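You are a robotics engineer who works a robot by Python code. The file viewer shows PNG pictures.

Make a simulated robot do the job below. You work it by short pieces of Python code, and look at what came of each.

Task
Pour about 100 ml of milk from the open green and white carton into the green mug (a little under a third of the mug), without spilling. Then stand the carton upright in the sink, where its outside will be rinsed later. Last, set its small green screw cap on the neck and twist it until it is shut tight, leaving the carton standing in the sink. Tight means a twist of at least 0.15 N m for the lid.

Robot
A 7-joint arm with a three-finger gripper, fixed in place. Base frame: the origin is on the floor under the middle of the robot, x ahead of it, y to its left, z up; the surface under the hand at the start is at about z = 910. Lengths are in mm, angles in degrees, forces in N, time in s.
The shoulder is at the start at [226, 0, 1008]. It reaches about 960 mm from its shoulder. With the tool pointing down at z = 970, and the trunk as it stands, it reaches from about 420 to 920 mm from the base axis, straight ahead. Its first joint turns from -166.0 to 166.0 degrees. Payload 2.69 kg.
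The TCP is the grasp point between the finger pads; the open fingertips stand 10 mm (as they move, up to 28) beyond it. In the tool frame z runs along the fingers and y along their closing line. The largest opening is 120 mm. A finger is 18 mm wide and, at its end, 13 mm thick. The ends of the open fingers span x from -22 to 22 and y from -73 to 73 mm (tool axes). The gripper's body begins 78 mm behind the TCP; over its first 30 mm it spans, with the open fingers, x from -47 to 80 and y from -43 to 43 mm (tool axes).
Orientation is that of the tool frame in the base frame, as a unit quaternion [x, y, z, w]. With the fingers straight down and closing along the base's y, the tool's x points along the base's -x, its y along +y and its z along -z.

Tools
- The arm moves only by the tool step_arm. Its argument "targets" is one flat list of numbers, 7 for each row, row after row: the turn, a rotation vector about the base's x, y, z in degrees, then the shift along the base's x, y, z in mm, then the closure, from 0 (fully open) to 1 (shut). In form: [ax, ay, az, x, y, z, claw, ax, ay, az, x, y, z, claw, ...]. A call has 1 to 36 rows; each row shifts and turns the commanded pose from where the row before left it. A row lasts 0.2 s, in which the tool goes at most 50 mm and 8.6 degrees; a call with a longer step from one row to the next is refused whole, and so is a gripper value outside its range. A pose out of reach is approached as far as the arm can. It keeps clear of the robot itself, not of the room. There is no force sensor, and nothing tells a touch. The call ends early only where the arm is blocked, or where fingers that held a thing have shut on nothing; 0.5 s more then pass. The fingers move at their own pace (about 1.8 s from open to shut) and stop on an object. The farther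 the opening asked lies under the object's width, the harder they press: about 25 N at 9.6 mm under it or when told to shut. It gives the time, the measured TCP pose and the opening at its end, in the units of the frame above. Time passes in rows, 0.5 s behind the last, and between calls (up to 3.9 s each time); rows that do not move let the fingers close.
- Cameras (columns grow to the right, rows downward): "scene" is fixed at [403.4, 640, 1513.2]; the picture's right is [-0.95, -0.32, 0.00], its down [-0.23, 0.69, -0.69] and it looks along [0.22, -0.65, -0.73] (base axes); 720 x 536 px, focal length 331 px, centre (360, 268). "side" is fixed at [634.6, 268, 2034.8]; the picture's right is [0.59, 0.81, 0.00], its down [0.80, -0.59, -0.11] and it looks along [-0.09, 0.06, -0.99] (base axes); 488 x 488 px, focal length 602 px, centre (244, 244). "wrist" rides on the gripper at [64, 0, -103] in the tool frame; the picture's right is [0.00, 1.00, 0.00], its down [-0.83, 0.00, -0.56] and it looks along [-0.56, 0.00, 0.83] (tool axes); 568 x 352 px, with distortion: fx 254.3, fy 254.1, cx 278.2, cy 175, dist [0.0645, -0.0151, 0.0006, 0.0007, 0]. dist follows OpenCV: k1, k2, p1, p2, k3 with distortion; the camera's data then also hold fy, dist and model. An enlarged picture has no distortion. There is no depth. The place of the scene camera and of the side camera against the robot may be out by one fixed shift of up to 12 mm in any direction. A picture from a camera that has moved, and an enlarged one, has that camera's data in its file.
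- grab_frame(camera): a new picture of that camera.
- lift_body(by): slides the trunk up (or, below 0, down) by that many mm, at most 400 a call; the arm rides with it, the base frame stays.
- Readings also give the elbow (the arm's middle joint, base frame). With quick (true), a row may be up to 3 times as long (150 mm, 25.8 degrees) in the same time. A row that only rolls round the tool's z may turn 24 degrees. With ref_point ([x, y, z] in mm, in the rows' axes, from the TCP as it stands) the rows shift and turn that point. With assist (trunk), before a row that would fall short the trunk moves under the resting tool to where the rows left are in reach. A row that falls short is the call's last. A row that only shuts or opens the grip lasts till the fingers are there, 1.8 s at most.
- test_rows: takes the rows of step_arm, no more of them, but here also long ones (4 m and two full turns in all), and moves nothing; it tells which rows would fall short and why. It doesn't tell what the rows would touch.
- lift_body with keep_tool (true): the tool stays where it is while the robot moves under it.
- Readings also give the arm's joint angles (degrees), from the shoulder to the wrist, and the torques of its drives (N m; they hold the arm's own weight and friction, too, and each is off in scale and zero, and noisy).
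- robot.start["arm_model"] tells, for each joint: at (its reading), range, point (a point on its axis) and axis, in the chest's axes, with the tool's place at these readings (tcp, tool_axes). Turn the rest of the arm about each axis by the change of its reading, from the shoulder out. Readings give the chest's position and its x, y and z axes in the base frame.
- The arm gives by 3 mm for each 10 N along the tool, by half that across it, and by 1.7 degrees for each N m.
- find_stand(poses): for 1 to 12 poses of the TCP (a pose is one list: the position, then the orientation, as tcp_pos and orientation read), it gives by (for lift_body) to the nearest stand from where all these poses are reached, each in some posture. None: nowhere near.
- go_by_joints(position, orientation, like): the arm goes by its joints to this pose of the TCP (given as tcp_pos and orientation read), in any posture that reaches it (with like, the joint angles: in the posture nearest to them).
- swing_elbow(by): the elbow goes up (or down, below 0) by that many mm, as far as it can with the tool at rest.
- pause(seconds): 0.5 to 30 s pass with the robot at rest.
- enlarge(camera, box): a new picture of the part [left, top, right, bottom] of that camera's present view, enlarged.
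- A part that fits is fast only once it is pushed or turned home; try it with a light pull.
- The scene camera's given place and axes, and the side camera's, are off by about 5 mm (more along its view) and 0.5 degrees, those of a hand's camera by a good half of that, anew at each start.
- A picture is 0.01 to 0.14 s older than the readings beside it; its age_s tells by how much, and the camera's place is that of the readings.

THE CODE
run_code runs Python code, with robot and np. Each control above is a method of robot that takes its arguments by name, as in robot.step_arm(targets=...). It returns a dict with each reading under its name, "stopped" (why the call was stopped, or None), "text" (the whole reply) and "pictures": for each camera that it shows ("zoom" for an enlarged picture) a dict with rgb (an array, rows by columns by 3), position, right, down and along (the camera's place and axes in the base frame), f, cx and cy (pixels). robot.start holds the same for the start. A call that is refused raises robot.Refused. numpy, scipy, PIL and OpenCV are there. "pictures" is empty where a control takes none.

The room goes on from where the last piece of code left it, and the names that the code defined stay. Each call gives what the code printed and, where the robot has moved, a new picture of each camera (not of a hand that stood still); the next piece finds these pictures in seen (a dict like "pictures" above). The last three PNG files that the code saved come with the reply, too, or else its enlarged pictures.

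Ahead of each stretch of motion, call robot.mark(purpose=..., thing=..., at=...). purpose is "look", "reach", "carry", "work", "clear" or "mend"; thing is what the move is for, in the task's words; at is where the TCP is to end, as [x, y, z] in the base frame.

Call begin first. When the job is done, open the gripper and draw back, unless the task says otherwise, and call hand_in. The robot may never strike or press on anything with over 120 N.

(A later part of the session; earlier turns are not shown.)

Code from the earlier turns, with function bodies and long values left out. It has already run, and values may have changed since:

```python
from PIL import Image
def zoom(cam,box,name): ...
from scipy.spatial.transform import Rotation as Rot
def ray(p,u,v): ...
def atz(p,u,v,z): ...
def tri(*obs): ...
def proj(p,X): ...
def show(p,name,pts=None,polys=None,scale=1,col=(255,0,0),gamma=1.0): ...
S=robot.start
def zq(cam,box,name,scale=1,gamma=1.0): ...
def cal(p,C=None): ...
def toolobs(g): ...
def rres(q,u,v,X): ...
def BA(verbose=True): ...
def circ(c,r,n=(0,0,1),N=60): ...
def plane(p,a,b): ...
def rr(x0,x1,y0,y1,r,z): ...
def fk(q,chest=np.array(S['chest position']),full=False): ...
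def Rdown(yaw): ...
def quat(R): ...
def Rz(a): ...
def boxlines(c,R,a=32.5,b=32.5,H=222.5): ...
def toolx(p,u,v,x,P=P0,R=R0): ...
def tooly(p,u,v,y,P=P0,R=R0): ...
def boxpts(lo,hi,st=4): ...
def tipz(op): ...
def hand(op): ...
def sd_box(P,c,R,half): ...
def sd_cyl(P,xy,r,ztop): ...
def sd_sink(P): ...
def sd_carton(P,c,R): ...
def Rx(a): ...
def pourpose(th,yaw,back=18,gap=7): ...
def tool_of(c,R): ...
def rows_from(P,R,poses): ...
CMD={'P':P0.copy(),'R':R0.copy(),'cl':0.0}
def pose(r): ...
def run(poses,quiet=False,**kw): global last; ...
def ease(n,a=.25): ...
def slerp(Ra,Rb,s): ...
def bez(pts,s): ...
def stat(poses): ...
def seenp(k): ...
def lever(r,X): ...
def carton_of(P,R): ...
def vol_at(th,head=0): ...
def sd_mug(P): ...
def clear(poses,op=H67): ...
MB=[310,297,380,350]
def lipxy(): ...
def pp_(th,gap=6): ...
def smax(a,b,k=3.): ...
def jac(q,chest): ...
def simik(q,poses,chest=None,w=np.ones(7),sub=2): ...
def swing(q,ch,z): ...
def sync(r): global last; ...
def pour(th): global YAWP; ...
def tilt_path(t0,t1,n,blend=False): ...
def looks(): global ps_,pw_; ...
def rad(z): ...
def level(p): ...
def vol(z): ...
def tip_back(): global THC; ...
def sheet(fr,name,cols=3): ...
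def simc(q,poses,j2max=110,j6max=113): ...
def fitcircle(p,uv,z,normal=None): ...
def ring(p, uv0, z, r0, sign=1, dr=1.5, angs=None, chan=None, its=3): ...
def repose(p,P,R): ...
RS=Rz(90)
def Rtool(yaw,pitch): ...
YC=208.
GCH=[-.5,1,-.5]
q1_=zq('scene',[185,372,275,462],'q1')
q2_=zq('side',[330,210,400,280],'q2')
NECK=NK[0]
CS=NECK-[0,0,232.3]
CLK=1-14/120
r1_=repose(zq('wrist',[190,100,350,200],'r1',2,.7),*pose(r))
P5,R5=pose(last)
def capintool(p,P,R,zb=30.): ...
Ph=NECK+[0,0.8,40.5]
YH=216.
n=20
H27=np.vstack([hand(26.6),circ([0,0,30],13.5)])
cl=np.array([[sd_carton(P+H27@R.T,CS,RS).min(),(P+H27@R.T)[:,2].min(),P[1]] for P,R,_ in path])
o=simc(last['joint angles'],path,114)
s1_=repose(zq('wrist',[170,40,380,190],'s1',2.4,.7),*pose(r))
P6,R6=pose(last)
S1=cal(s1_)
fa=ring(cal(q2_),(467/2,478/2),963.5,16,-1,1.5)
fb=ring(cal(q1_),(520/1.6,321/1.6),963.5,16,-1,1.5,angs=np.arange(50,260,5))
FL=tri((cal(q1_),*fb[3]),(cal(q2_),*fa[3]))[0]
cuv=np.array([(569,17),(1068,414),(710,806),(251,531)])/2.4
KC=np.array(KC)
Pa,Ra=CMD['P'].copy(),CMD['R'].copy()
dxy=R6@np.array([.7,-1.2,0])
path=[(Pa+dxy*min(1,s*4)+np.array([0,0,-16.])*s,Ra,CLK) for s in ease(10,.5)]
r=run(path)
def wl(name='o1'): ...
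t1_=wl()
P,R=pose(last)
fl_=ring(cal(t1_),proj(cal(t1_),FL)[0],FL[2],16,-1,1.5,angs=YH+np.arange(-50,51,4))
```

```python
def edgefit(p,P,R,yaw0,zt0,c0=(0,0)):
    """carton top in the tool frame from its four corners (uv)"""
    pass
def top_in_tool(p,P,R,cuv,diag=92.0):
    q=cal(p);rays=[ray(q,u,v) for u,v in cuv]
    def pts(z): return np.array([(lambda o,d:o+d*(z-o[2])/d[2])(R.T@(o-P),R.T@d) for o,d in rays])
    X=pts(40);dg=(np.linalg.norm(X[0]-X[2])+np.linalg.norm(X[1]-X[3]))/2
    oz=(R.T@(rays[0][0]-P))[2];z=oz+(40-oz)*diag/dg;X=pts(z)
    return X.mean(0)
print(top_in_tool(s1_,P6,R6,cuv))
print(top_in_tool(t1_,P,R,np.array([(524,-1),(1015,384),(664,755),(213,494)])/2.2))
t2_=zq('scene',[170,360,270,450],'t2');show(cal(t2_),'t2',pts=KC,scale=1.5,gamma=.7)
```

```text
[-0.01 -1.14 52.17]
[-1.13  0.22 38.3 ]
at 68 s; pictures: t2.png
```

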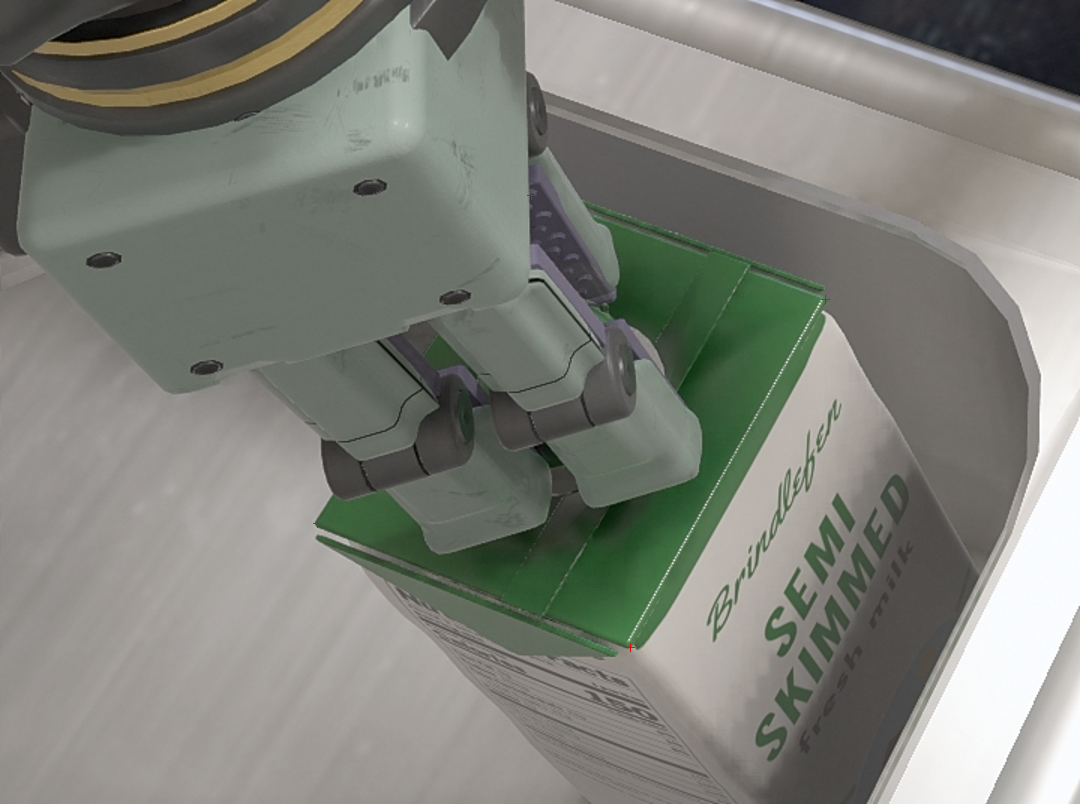

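```python
OFF=np.array([-.7,.1,0])
def twist(deg,dz,n,cl=None,front=1.,dxy=np.zeros(3)):
    Pa,Ra=CMD['P'].copy(),CMD['R'].copy();ax=Pa+Ra@OFF;ps=[]
    for s in ease(n,min(.5,3/n)):
        R=Rz(-deg*s)@Ra;ps.append((ax-R@OFF+np.array([0,0,dz])*min(1,s/front)+dxy*s,R,CMD['cl'] if cl is None else cl))
    return ps
path=twist(270,-3.5,36);stat(path)
robot.mark(purpose='work',thing='twist the green screw cap shut',at=[float(x) for x in path[-1][0]])
r=run(path)
def wl(name='o1'):
    return repose(zq('wrist',[160,35,390,205],name,2.2,.7),*pose(last))
def sl(name='o2'):
    p=zq('scene',[170,360,280,465],name);show(cal(p),name,pts=KC,scale=1.5,gamma=.7);return p
u1_=wl();u2_=sl()
```

```text
rows 36 max turn 8.0 max shift 0.1
every row is in reach
t: 75.5
tcp_pos: [674.4, 511.9, 995.4]
orientation: [0.893, -0.451, -0.001, 0.002]
opening: 26.6
joint angles: [-32.3, 110.1, -101.9, 32.3, -69.1, 101.1, 118.1]
joint torques: [0.4, 22.08, 3.18, -3.22, -0.48, 0.04, 0.11]
elbow: [496.6, 210.8, 1152.3]
joints allow a turn about the tool's z of: [50.0, -290.0]
trunk travel left (down, up): [-611.0, 2.0]
chest position: [125.6, -0.2, 1035.1]
chest axes: [[1.0, 0.0, 0.0002], [0.0, 1.0, 0.0002], [-0.0002, -0.0002, 1.0]]
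err [-1.6  -1.35  1.51] [-0.15  0.21  0.41]
at 75 s; pictures: scene, wrist, side, o1.png, o2.png
```

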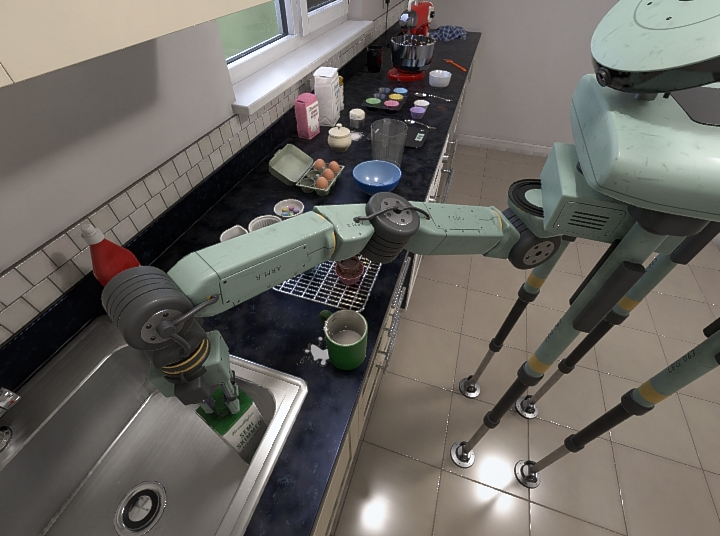

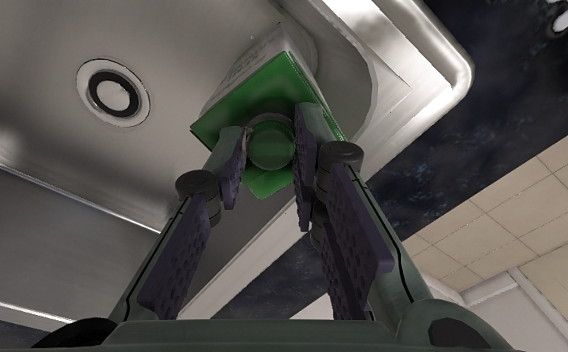

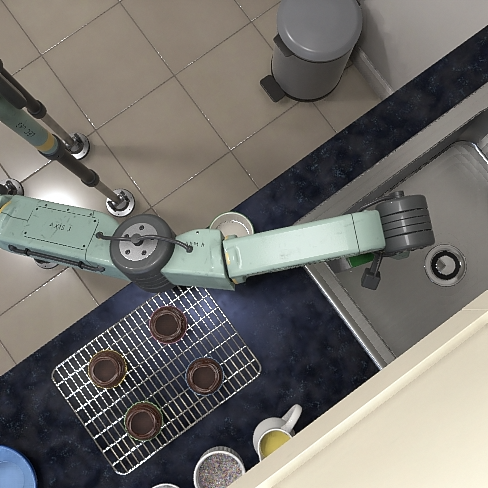

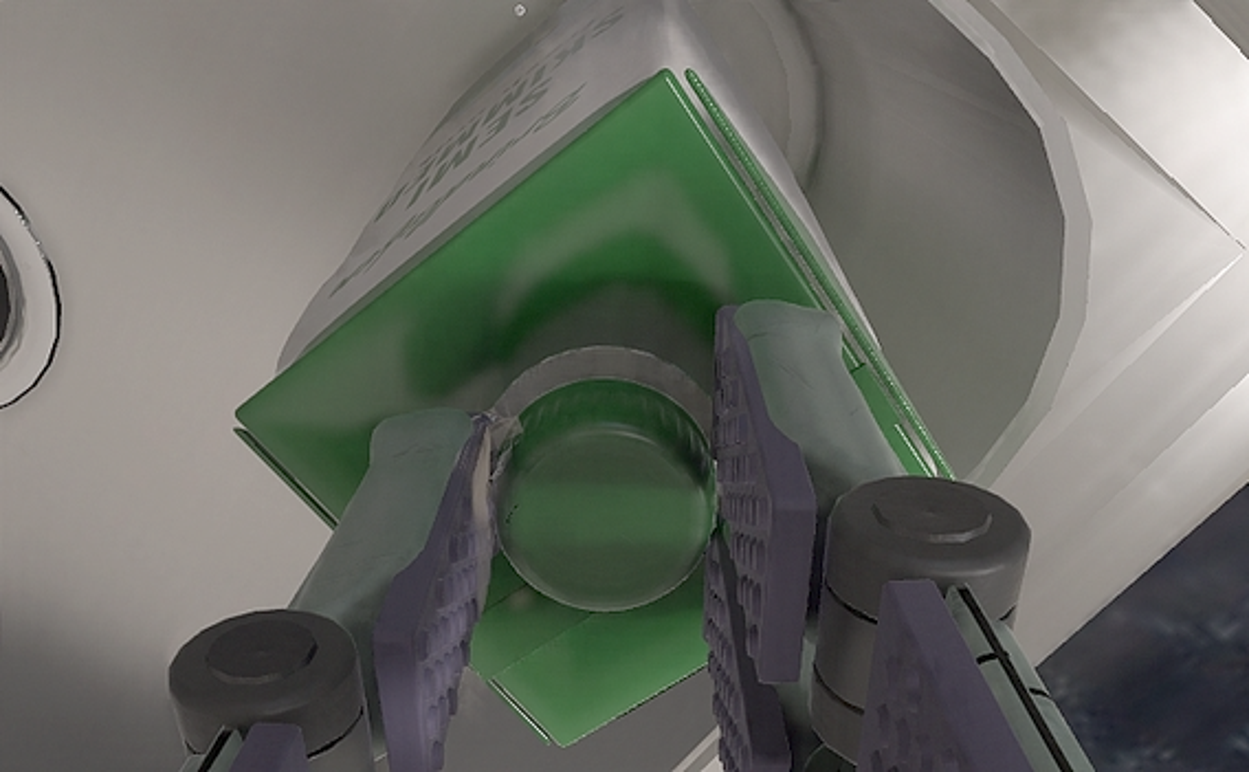

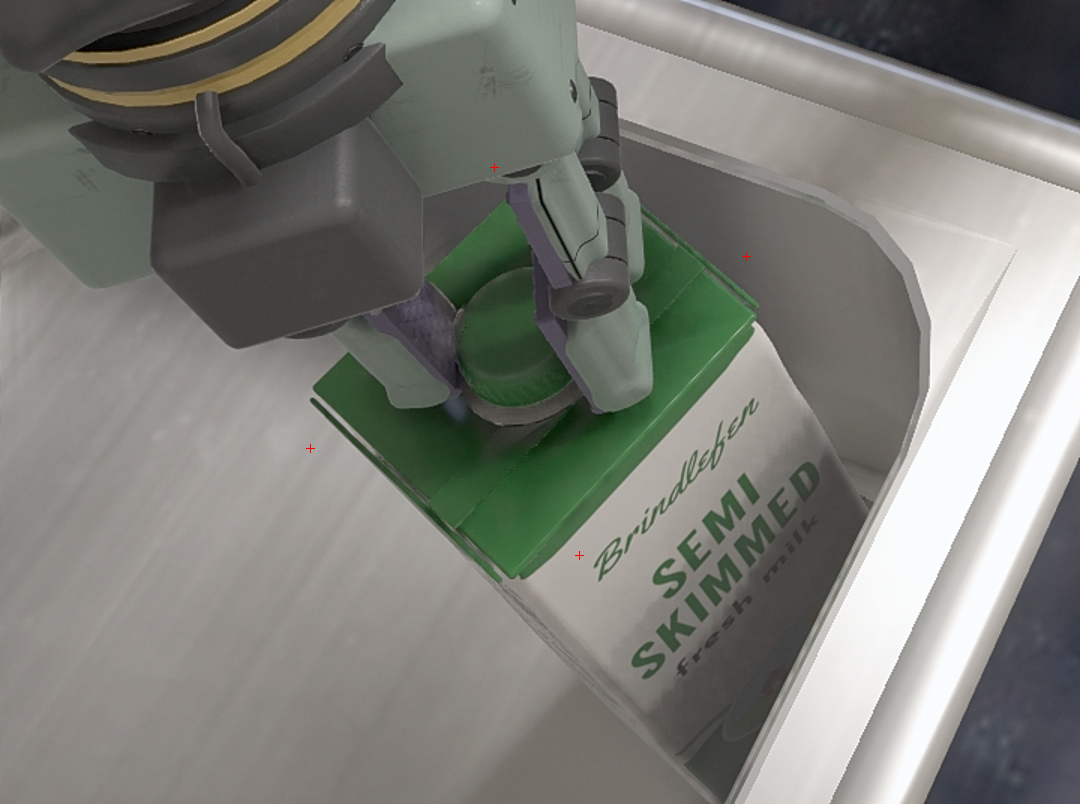

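```python
def yaw_from(p,uvs,z=961.7):
    X=np.array([atz(cal(p),u,v,z) for u,v in uvs]);d=X[1]-X[0];return np.degrees(np.arctan2(d[1],d[0])),X
print(yaw_from(u2_,np.array([(756,315),(511,575),(313,386)])/1.5))
def top3(p,P,R,cuv,side=65.1):
    q=cal(p);rays=[ray(q,u,v) for u,v in cuv]
    def pts(z): return np.array([(lambda o,d:o+d*(z-o[2])/d[2])(R.T@(o-P),R.T@d) for o,d in rays])
    X=pts(40);dg=(np.linalg.norm(X[0]-X[1])+np.linalg.norm(X[1]-X[2])+np.linalg.norm(X[0]-X[2]))/(2+2**.5)
    oz=(R.T@(rays[0][0]-P))[2];X=pts(oz+(40-oz)*side/dg);d=X[0]-X[2]
    return (X[0]+X[2])/2,np.degrees(np.arctan2(d[1],d[0]))
P,R=pose(last);print(top3(u1_,P,R,np.array([(669,66),(233,415),(562,748)])/2.2),capintool(u1_,P,R)[2:])
Pa,Ra=CMD['P'].copy(),CMD['R'].copy()
robot.mark(purpose='work',thing='twist the green screw cap tight, pressing the carton down',at=[float(x) for x in Pa-[0,0,1]])
r=run([(Pa-np.array([0,0,7.5])*s,Ra,CLK) for s in ease(5,.5)])
u3_=wl();P,R=pose(last);print(capintool(u3_,P,R)[2:])
```

```text
(np.float64(72.73064204553529), array([[633.73, 491.77, 961.7 ],
       [653.12, 554.15, 961.7 ],
       [715.37, 535.31, 961.7 ]]))
(array([-0.8 ,  0.19, 34.7 ]), np.float64(8.54267291109799)) (array([-0.91,  0.23, 30.  ]), np.float64(13.403857814854362))
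t: 76.7
tcp_pos: [673.8, 511.3, 995.4]
orientation: [0.892, -0.453, -0.001, -0.001]
opening: 26.6
joint angles: [-31.5, 110.2, -101.7, 33.6, -69.0, 100.5, 118.8]
joint torques: [0.95, 12.86, 1.23, -0.61, -0.1, 0.59, 0.12]
elbow: [498.1, 204.4, 1149.0]
joints allow a turn about the tool's z of: [50.0, -290.0]
trunk travel left (down, up): [-611.0, 2.0]
chest position: [124.7, -0.5, 1034.4]
chest axes: [[1.0, 0.0, 0.0013], [0.0, 1.0, 0.001], [-0.0013, -0.001, 1.0]]
err [-2.2  -1.95  9.01] [0.15 0.05 0.15]
(array([-0.91,  0.29, 30.  ]), np.float64(13.41442589988971))
at 77 s; pictures: scene, wrist, side, o1.png
```

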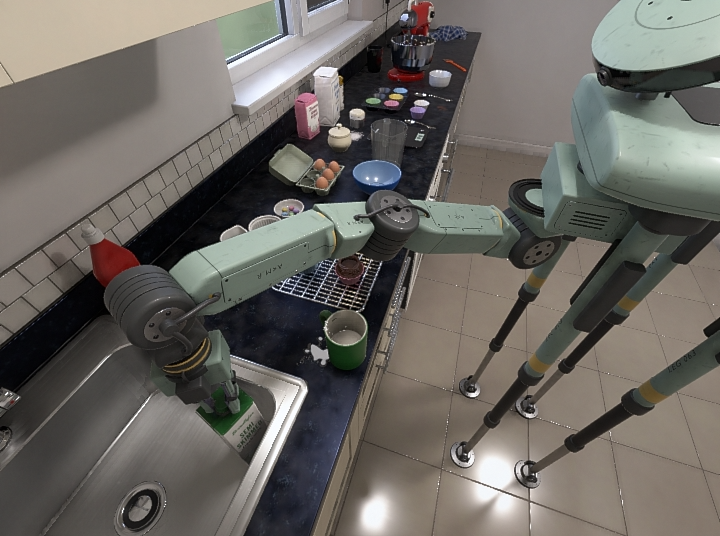

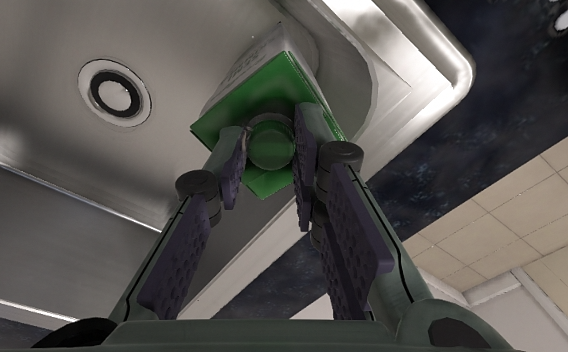

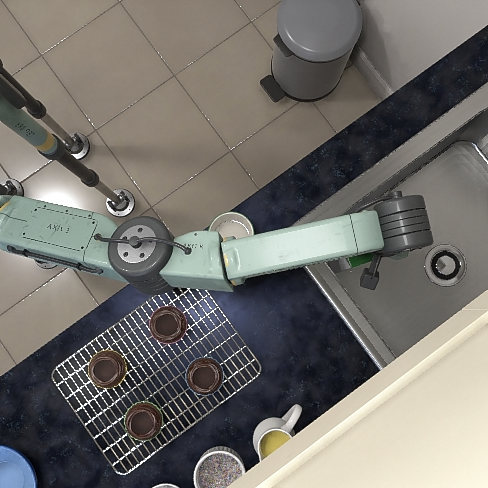

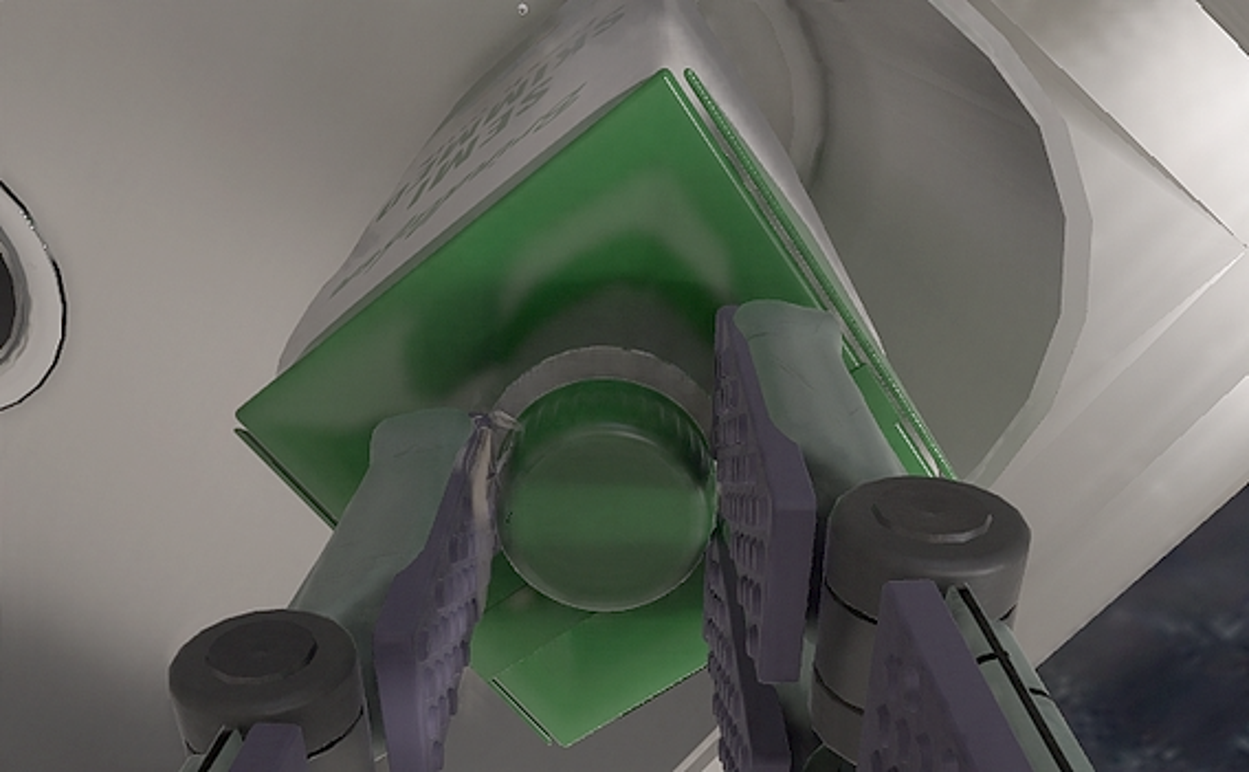

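```python
r=run(twist(28,-.8,9))
u4_=wl();u5_=sl();P,R=pose(last);print(capintool(u4_,P,R)[2:])
```

```text
t: 78.7
tcp_pos: [673.5, 511.4, 995.0]
orientation: [0.759, -0.651, 0.001, -0.002]
opening: 26.4
joint angles: [-31.3, 110.7, -102.9, 34.3, -67.8, 99.8, 146.4]
joint torques: [0.85, 12.6, 1.83, -1.16, 0.0, 0.34, 0.35]
elbow: [500.6, 207.4, 1154.8]
joints allow a turn about the tool's z of: [20.0, -320.0]
trunk travel left (down, up): [-611.0, 2.0]
chest position: [124.7, -0.5, 1034.3]
chest axes: [[1.0, 0.0, 0.0013], [0.0, 1.0, 0.0009], [-0.0013, -0.0009, 1.0]]
err [-2.2  -1.68  9.41] [ 0.1  -0.24  0.76]
(array([-1.12,  0.34, 30.  ]), np.float64(13.682171988319865))
at 79 s; pictures: scene, wrist, side, o1.png, o2.png
```

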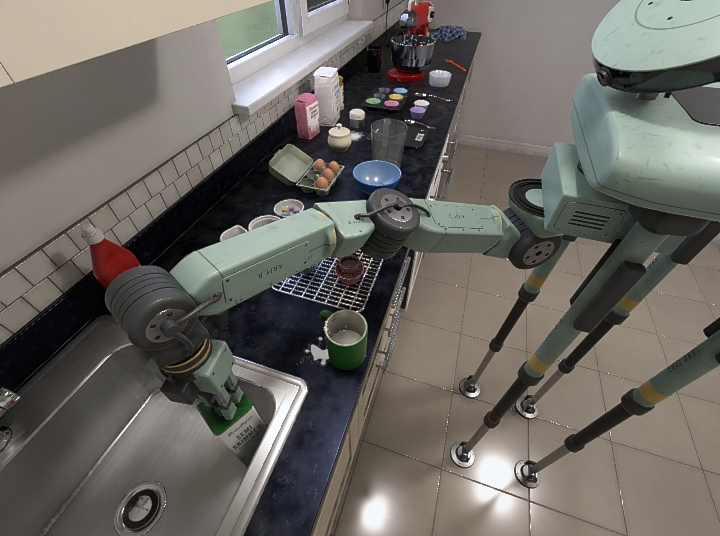

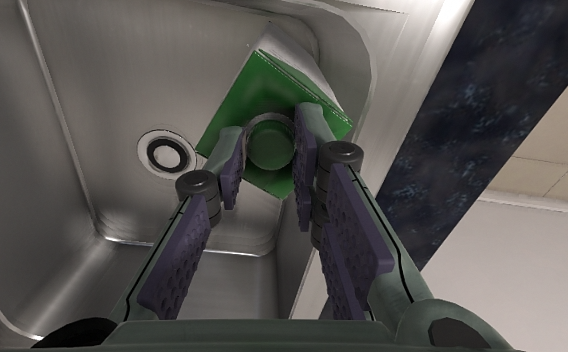

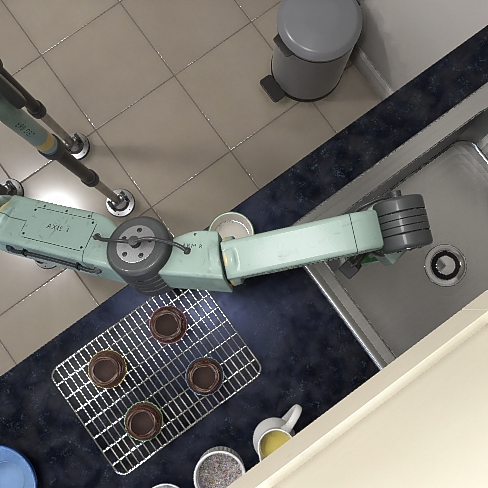

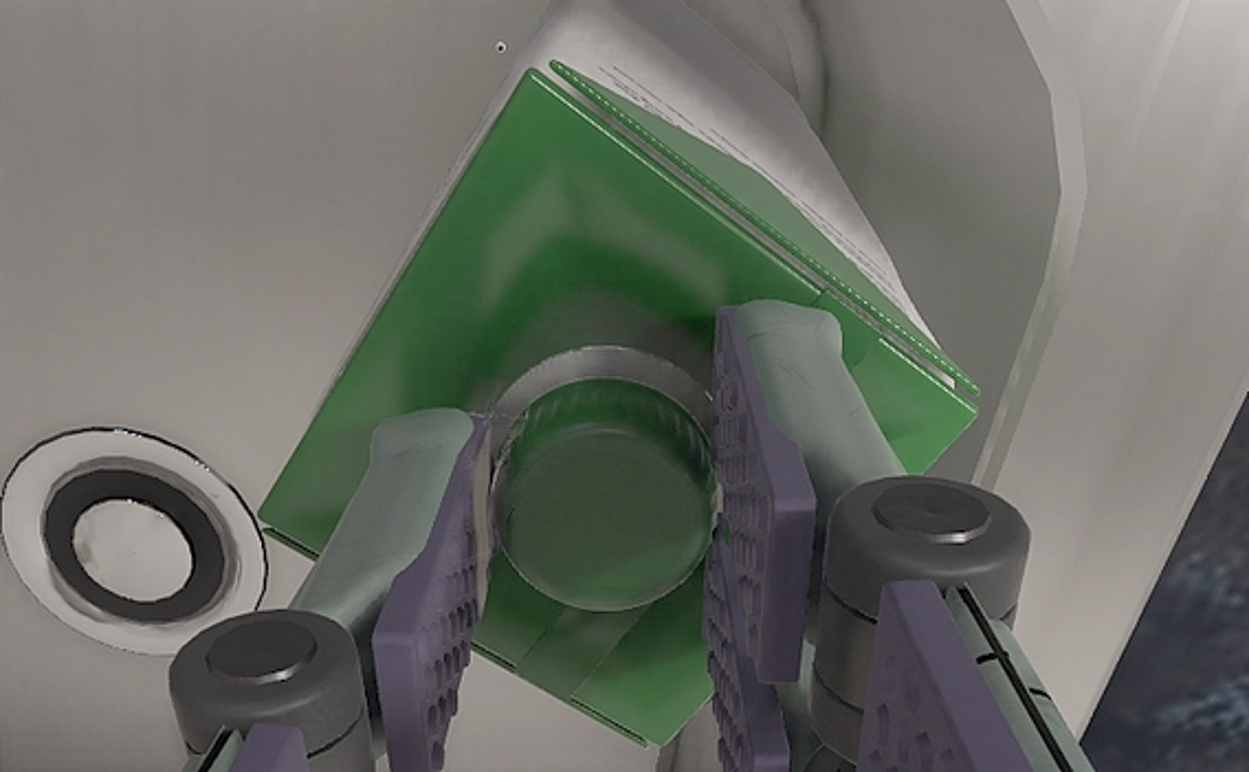

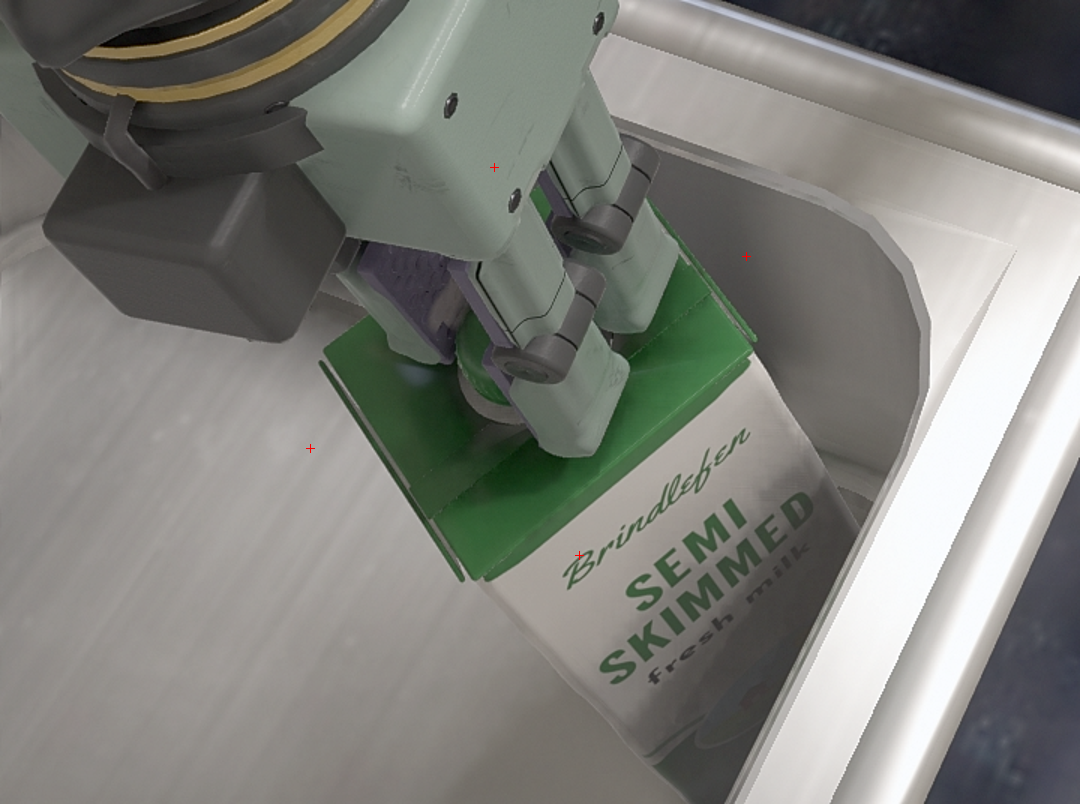

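```python
print(top3(u4_,P,R,np.array([(531,66),(257,517),(657,748)])/2.2),yaw_from(u5_,np.array([(753,349),(474,579),(322,350)])/1.5)[0])
r=run(twist(12,-.2,5))
u6_=wl();u7_=sl();P,R=pose(last)
```

```text
(array([-1.04, -0.01, 35.19]), np.float64(-9.124446036057098)) 63.48974616219623
t: 79.9
tcp_pos: [674.1, 511.5, 994.9]
orientation: [-0.687, 0.726, 0.003, 0.003]
opening: 26.4
joint angles: [-31.2, 110.8, -103.5, 34.4, -67.2, 99.5, 158.3]
joint torques: [0.58, 13.19, 1.12, -1.21, -0.16, 0.42, 0.28]
elbow: [499.0, 202.9, 1154.7]
joints allow a turn about the tool's z of: [10.0, -330.0]
trunk travel left (down, up): [-611.0, 2.0]
chest position: [124.8, -0.5, 1034.3]
chest axes: [[1.0, 0.0, 0.0013], [0.0, 1.0, 0.0009], [-0.0013, -0.0009, 1.0]]
err [-1.46 -1.55  9.51] [ 0.49 -0.02  0.84]
at 80 s; pictures: scene, wrist, side, o1.png, o2.png
```

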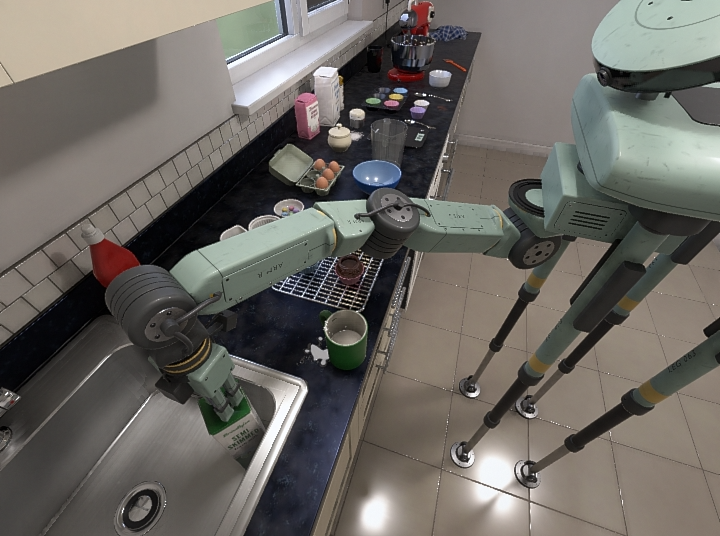

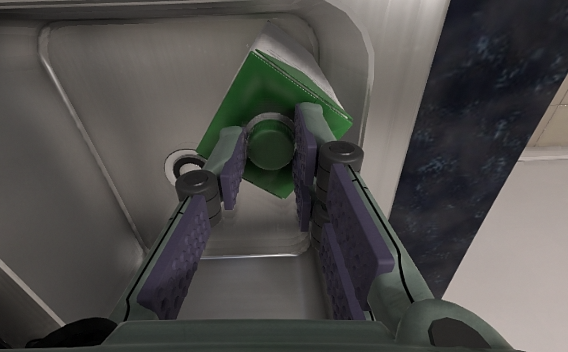

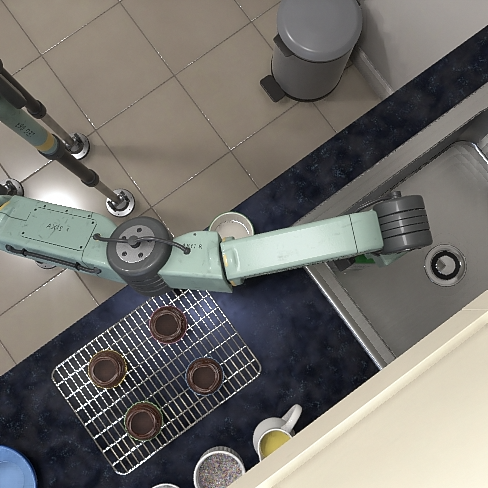

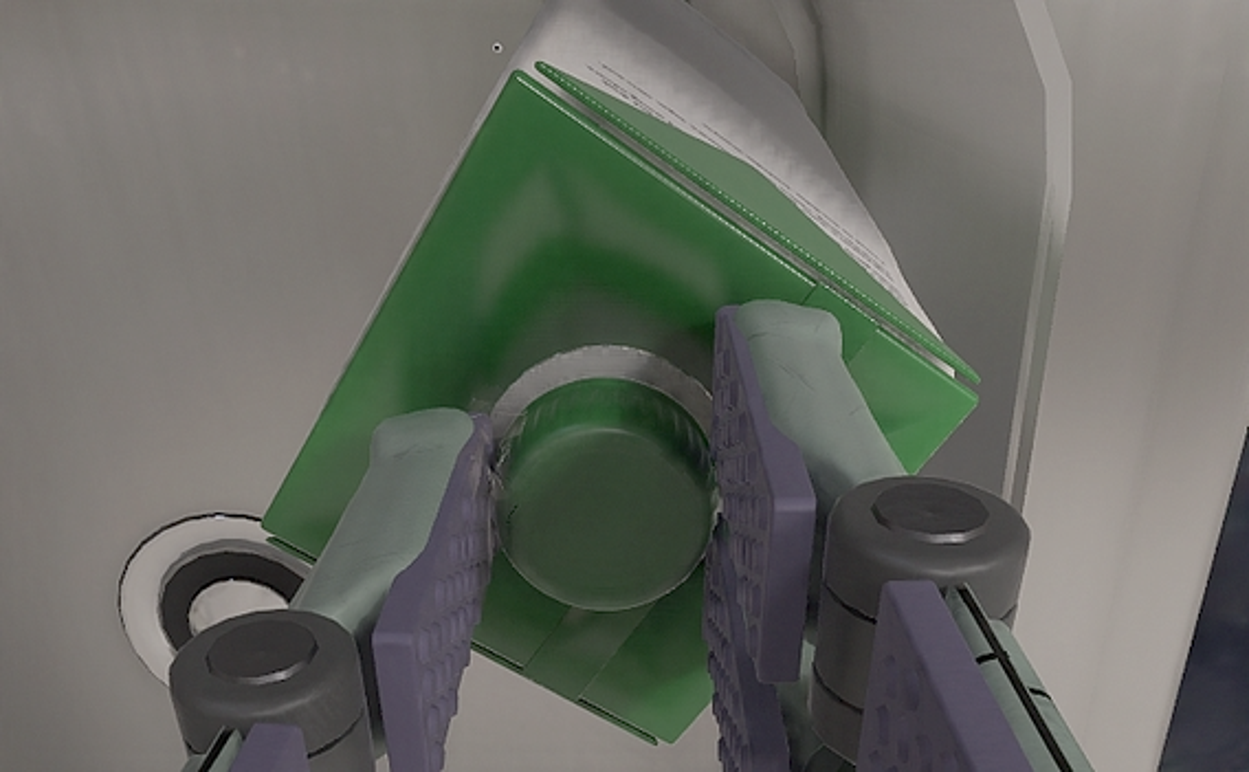

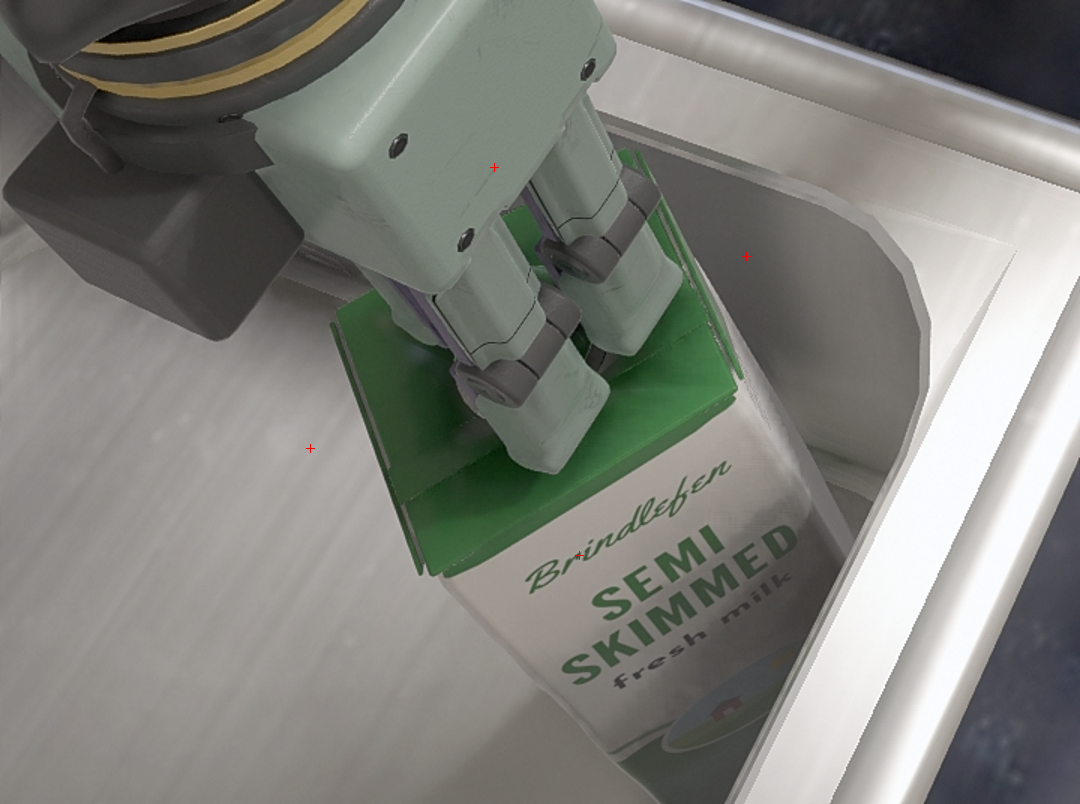

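```python
Pa,Ra=CMD['P'].copy(),CMD['R'].copy()
Pn=Pa+[-.7,-.7,11.]
r=run([(Pa+(Pn-Pa)*s,Ra,CLK) for s in ease(5,.5)])
u8_=wl('o3')
rad_=np.array([np.cos(np.radians(49)),np.sin(np.radians(49)),0]);axv=np.cross([0,0,-1],rad_)
Pf=Pn+[0,0,115]-10*rad_;CLF=1-60/120
path=[(Pn,Ra,CLF)]*4
for s in ease(14,.35):
    k=np.clip((s-.1)/.9,0,1)
    path.append((Pn+(Pf-Pn)*s,Rot.from_rotvec(axv*np.radians(22)*k).as_matrix()@Ra,CLF*(1-s)))
CS2=np.array([674,512.5,740.6])
cl=np.array([min(sd_carton(P+hand(120*(1-c_))@R.T,CS2,Rz(53)).min(),sd_cyl(P+hand(120*(1-c_))@R.T,CS2[:2],13.6,976).min()) for P,R,c_ in path]);print(cl.round(0))
o=simc(last['joint angles'],path,114);print(o[[8,12,17]].round(0));stat(path)
assert cl.min()>1.5 and o[:,9].min()>1110
robot.mark(purpose='clear',thing='capped carton standing in the sink',at=[float(x) for x in Pf])
r=run(path)
v1_=zq('scene',[185,372,275,462],'v1',1.6,.7);v2_=zq('scene',[208,388,243,420],'v2',1.4,.7)
```

```text
t: 81.0
tcp_pos: [674.3, 511.7, 994.9]
orientation: [-0.685, 0.729, 0.0, 0.001]
opening: 26.4
joint angles: [-31.3, 111.0, -103.5, 34.4, -67.2, 99.8, 158.8]
joint torques: [-0.74, 26.8, 5.84, -4.13, 0.26, 0.51, -0.02]
elbow: [494.9, 204.6, 1156.4]
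joints allow a turn about the tool's z of: [10.0, -330.0]
trunk travel left (down, up): [-611.0, 2.0]
chest position: [125.6, 1.0, 1034.4]
chest axes: [[1.0, 0.0, -0.0004], [0.0, 1.0, -0.0002], [0.0004, 0.0002, 1.0]]
err [-0.56 -0.65 -1.49] [ 0.08 -0.08  0.44]
[  6.   6.   6.   6.   7.  13.  20.  28.  38.  49.  60.  71.  82.  93. 103. 111. 116. 118.]
[[ -26.  114.  -98.   43.  -70.   98.  163.  507.  179. 1176.]
 [ -19.  114.  -84.   55.  -80.   95.  170.  525.  139. 1183.]
 [ -14.  114.  -77.   62.  -86.   93.  174.  533.  115. 1187.]]
rows 18 max turn 2.3 max shift 11.0
every row is in reach
t: 85.6
tcp_pos: [670.0, 504.1, 1113.7]
orientation: [-0.672, 0.717, 0.019, 0.186]
opening: 119.0
joint angles: [-14.2, 118.5, -84.5, 60.9, -77.6, 89.1, 172.2]
joint torques: [-0.2, 20.2, 7.28, -3.71, -0.21, -0.23, 0.01]
elbow: [525.8, 111.5, 1208.0]
joints allow a turn about the tool's z of: [0.0, -340.0]
trunk travel left (down, up): [-611.0, 2.0]
chest position: [125.2, 0.8, 1034.3]
chest axes: [[1.0, 0.0, 0.0001], [0.0, 1.0, 0.0], [-0.0001, 0.0, 1.0]]
err [ 1.7  -0.71  2.31] [-0.42  0.21  0.27]
at 86 s; pictures: scene, wrist, side, o3.png, v1.png, v2.png
```

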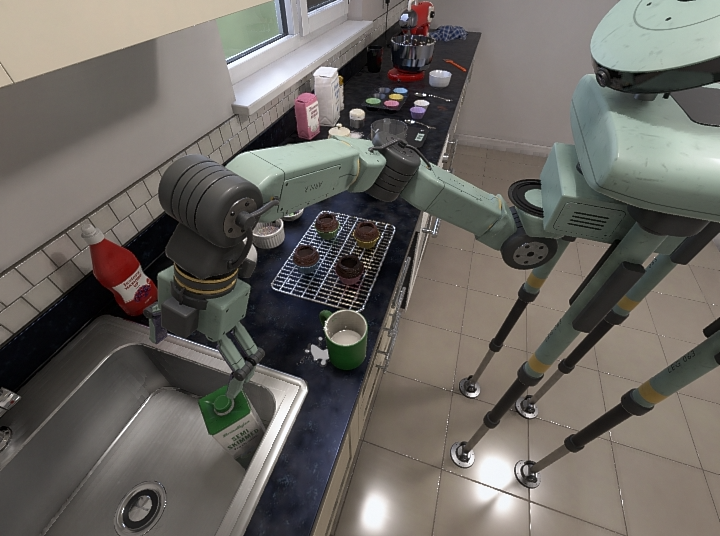

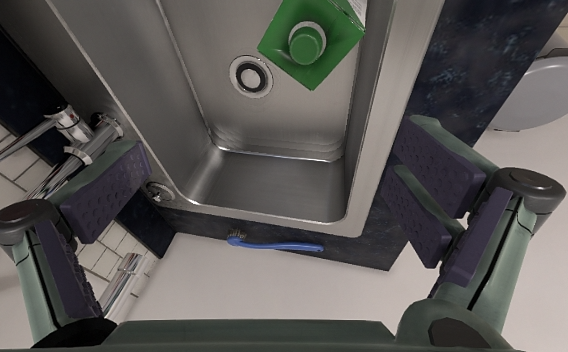

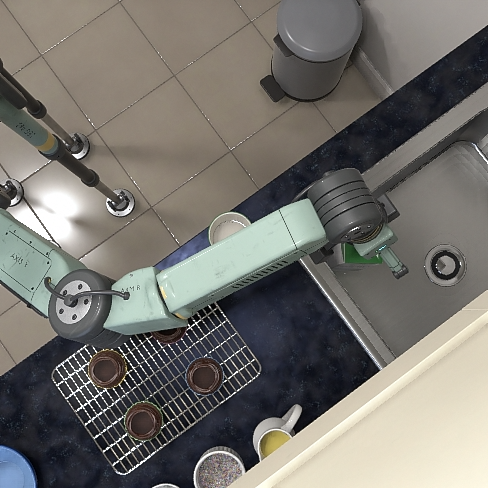

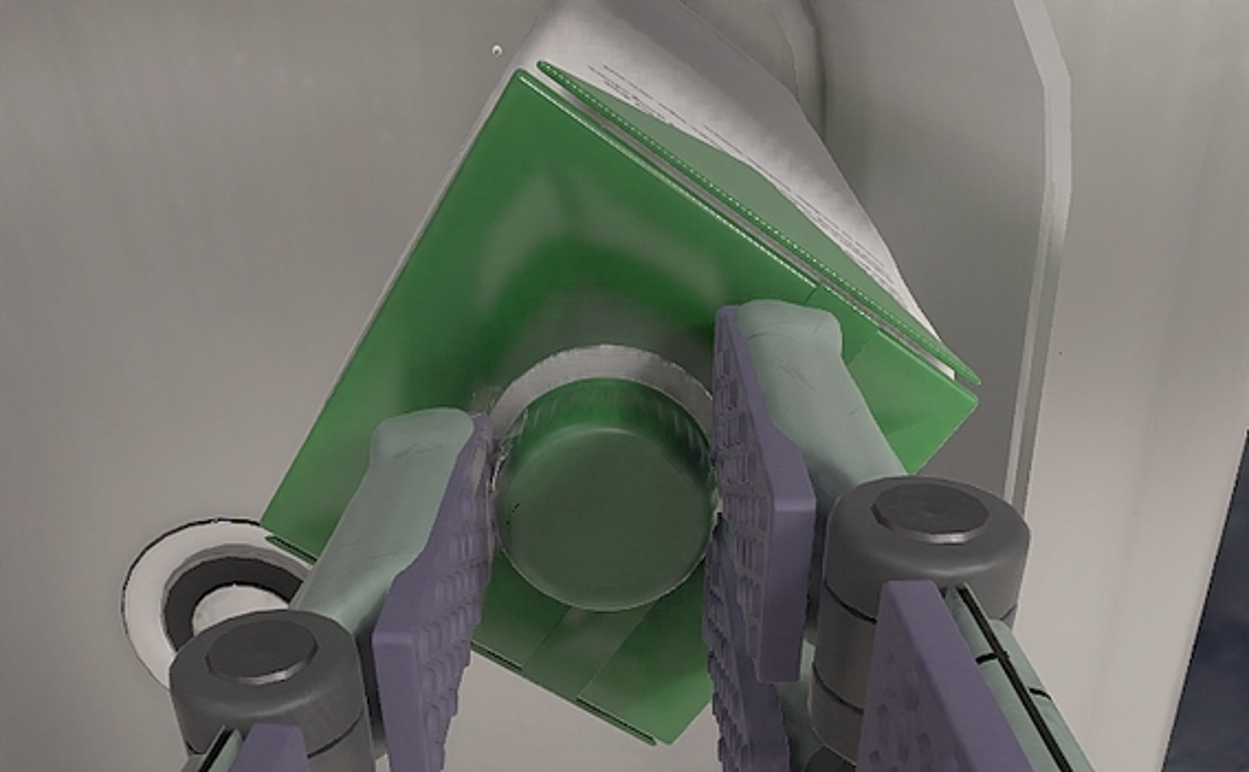

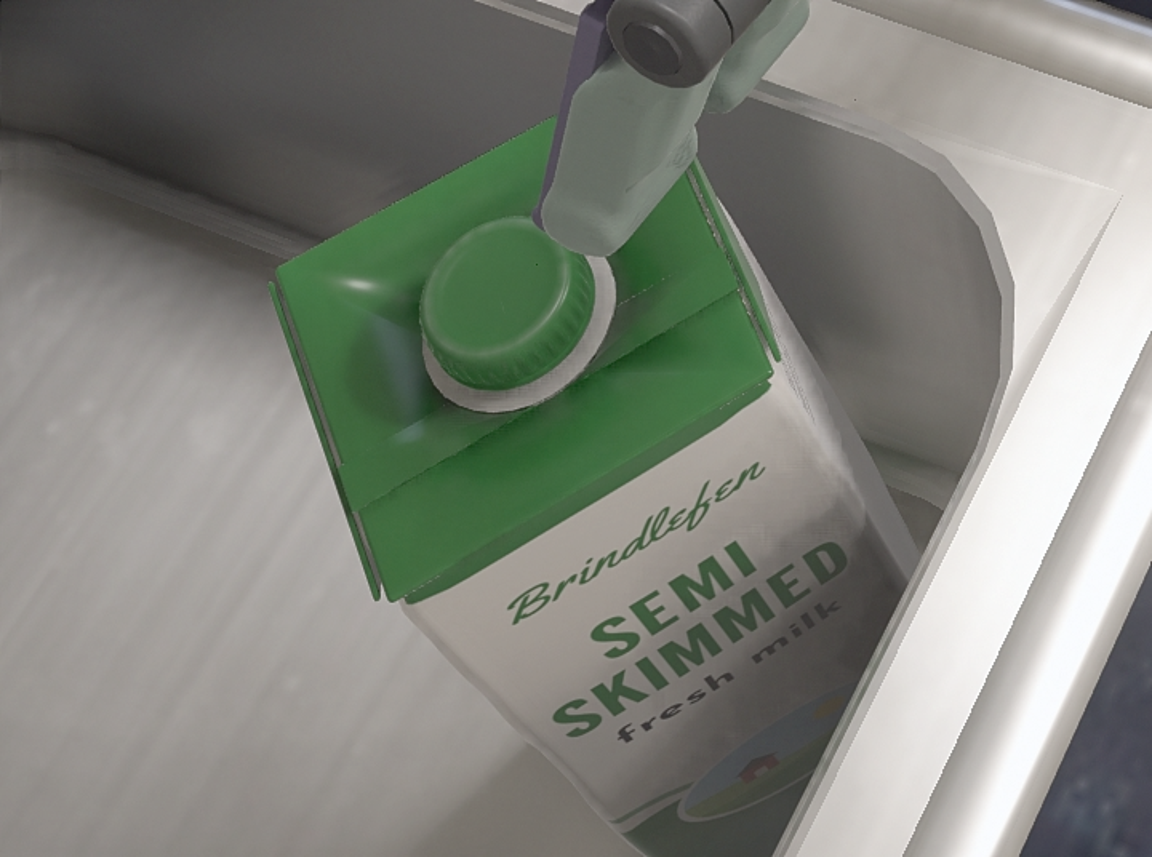

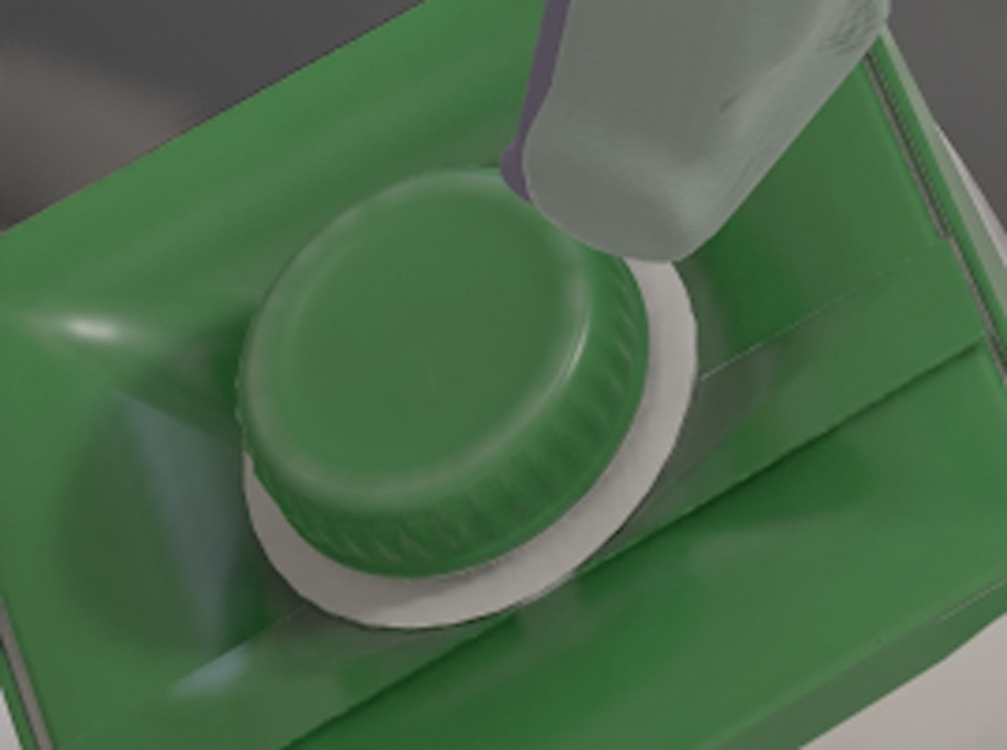

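```python
V2=cal(v2_)
f_=ring(V2,(470/1.4,405/1.4),FL[2],16,-1,1.5,angs=np.arange(75,215,4));print('flange',f_[:2])
for z in(964,965,966):
    b_=ring(V2,proj(V2,[*f_[0][:2],z])[0],z,13.4,1,1.2,angs=np.arange(90,215,4));print(z,b_[0]-f_[0],b_[1])
p=zq('scene',MB,'');print('level',level(p))
p=zq('scene',[280,295,385,380],'o1',1.5,.8)
sc=cal(S['pictures']['scene'])
def bowl(rgb):
    a=rgb[150:205,345:410].astype(int);m=(a[...,2]-a[...,0]>35)&(a[...,2]>90);ys,xs=np.nonzero(m);return xs.max()+345,ys.min()+150
print(atz(sc,378.5,174.5,975),atz(sc,376.7,172.3,975))
Image.fromarray(np.hstack([S['pictures']['scene']['rgb'][60:400,70:470],seen['scene']['rgb'][60:400,70:470]])).resize((1600,680),Image.BICUBIC).save('o2.png')
```

```text
flange (array([675.36, 513.44, 962.85]), np.float64(16.107929007436056))
964 [ 0.54 -0.21  1.15] 13.436561892850762
965 [0.03 0.04 2.15] 13.396325838313823
966 [-0.44  0.25  3.15] 13.407836483275847
level (np.float64(942.75), np.float64(97.68743764646587), np.float64(4.313023548845196), np.float64(1.7052277295407727))
[ 629.84 -240.6   975.  ] [ 638.75 -251.13  975.  ]
at 86 s; pictures: o1.png, o2.png
```

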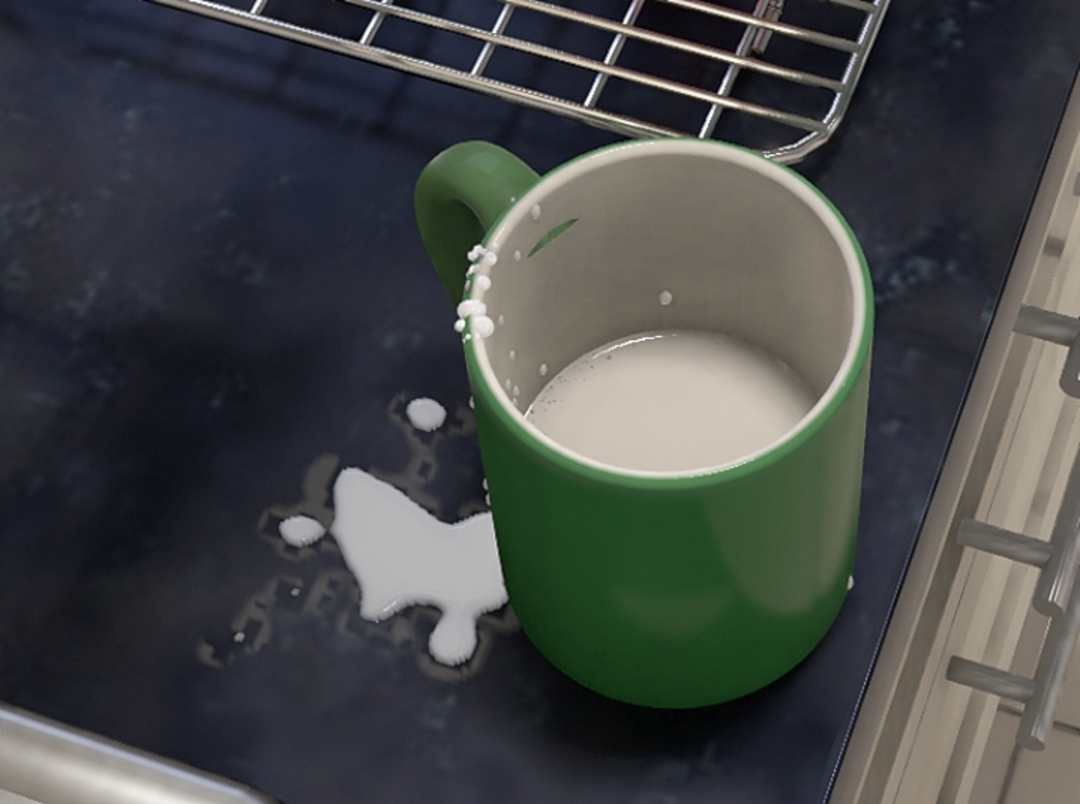

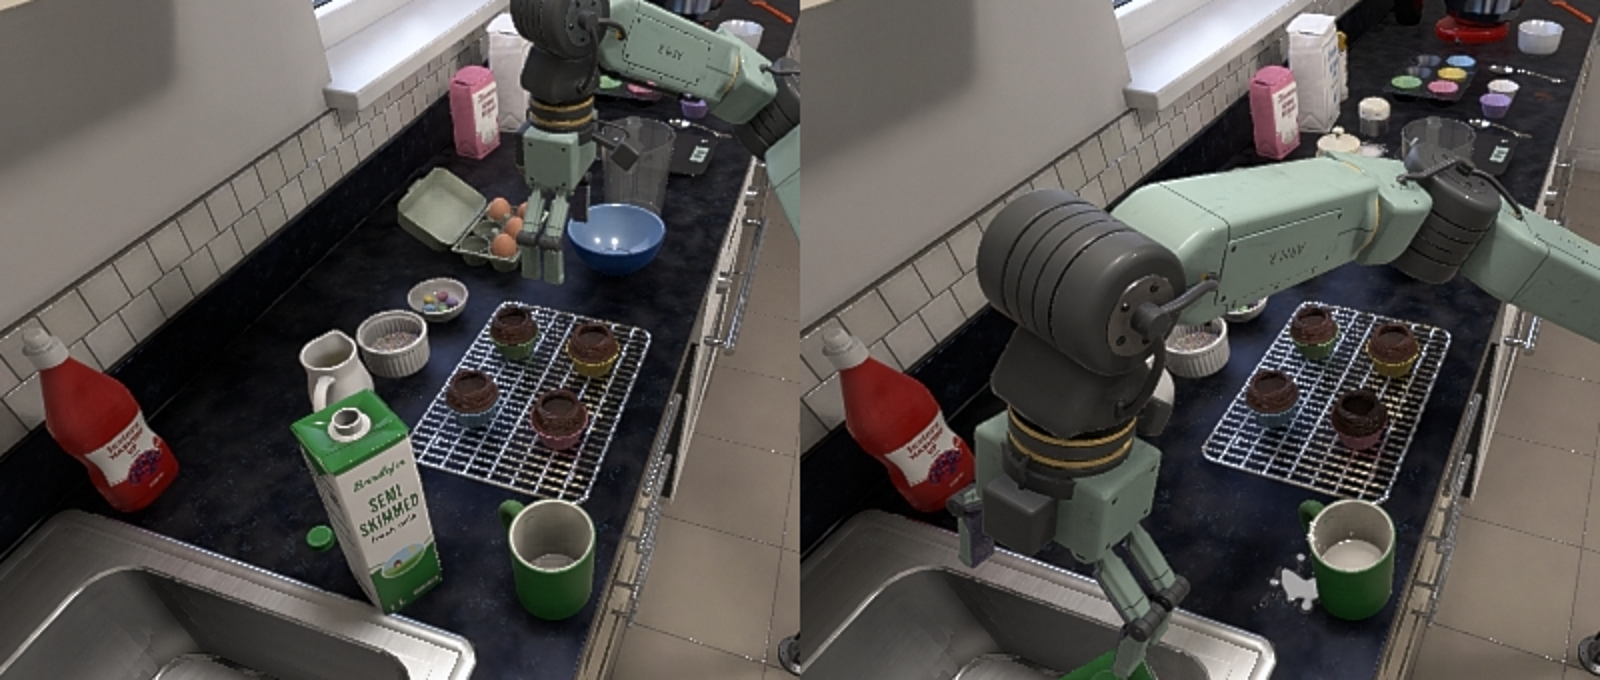

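Request:
hand_in()

```text
Handed in.
```

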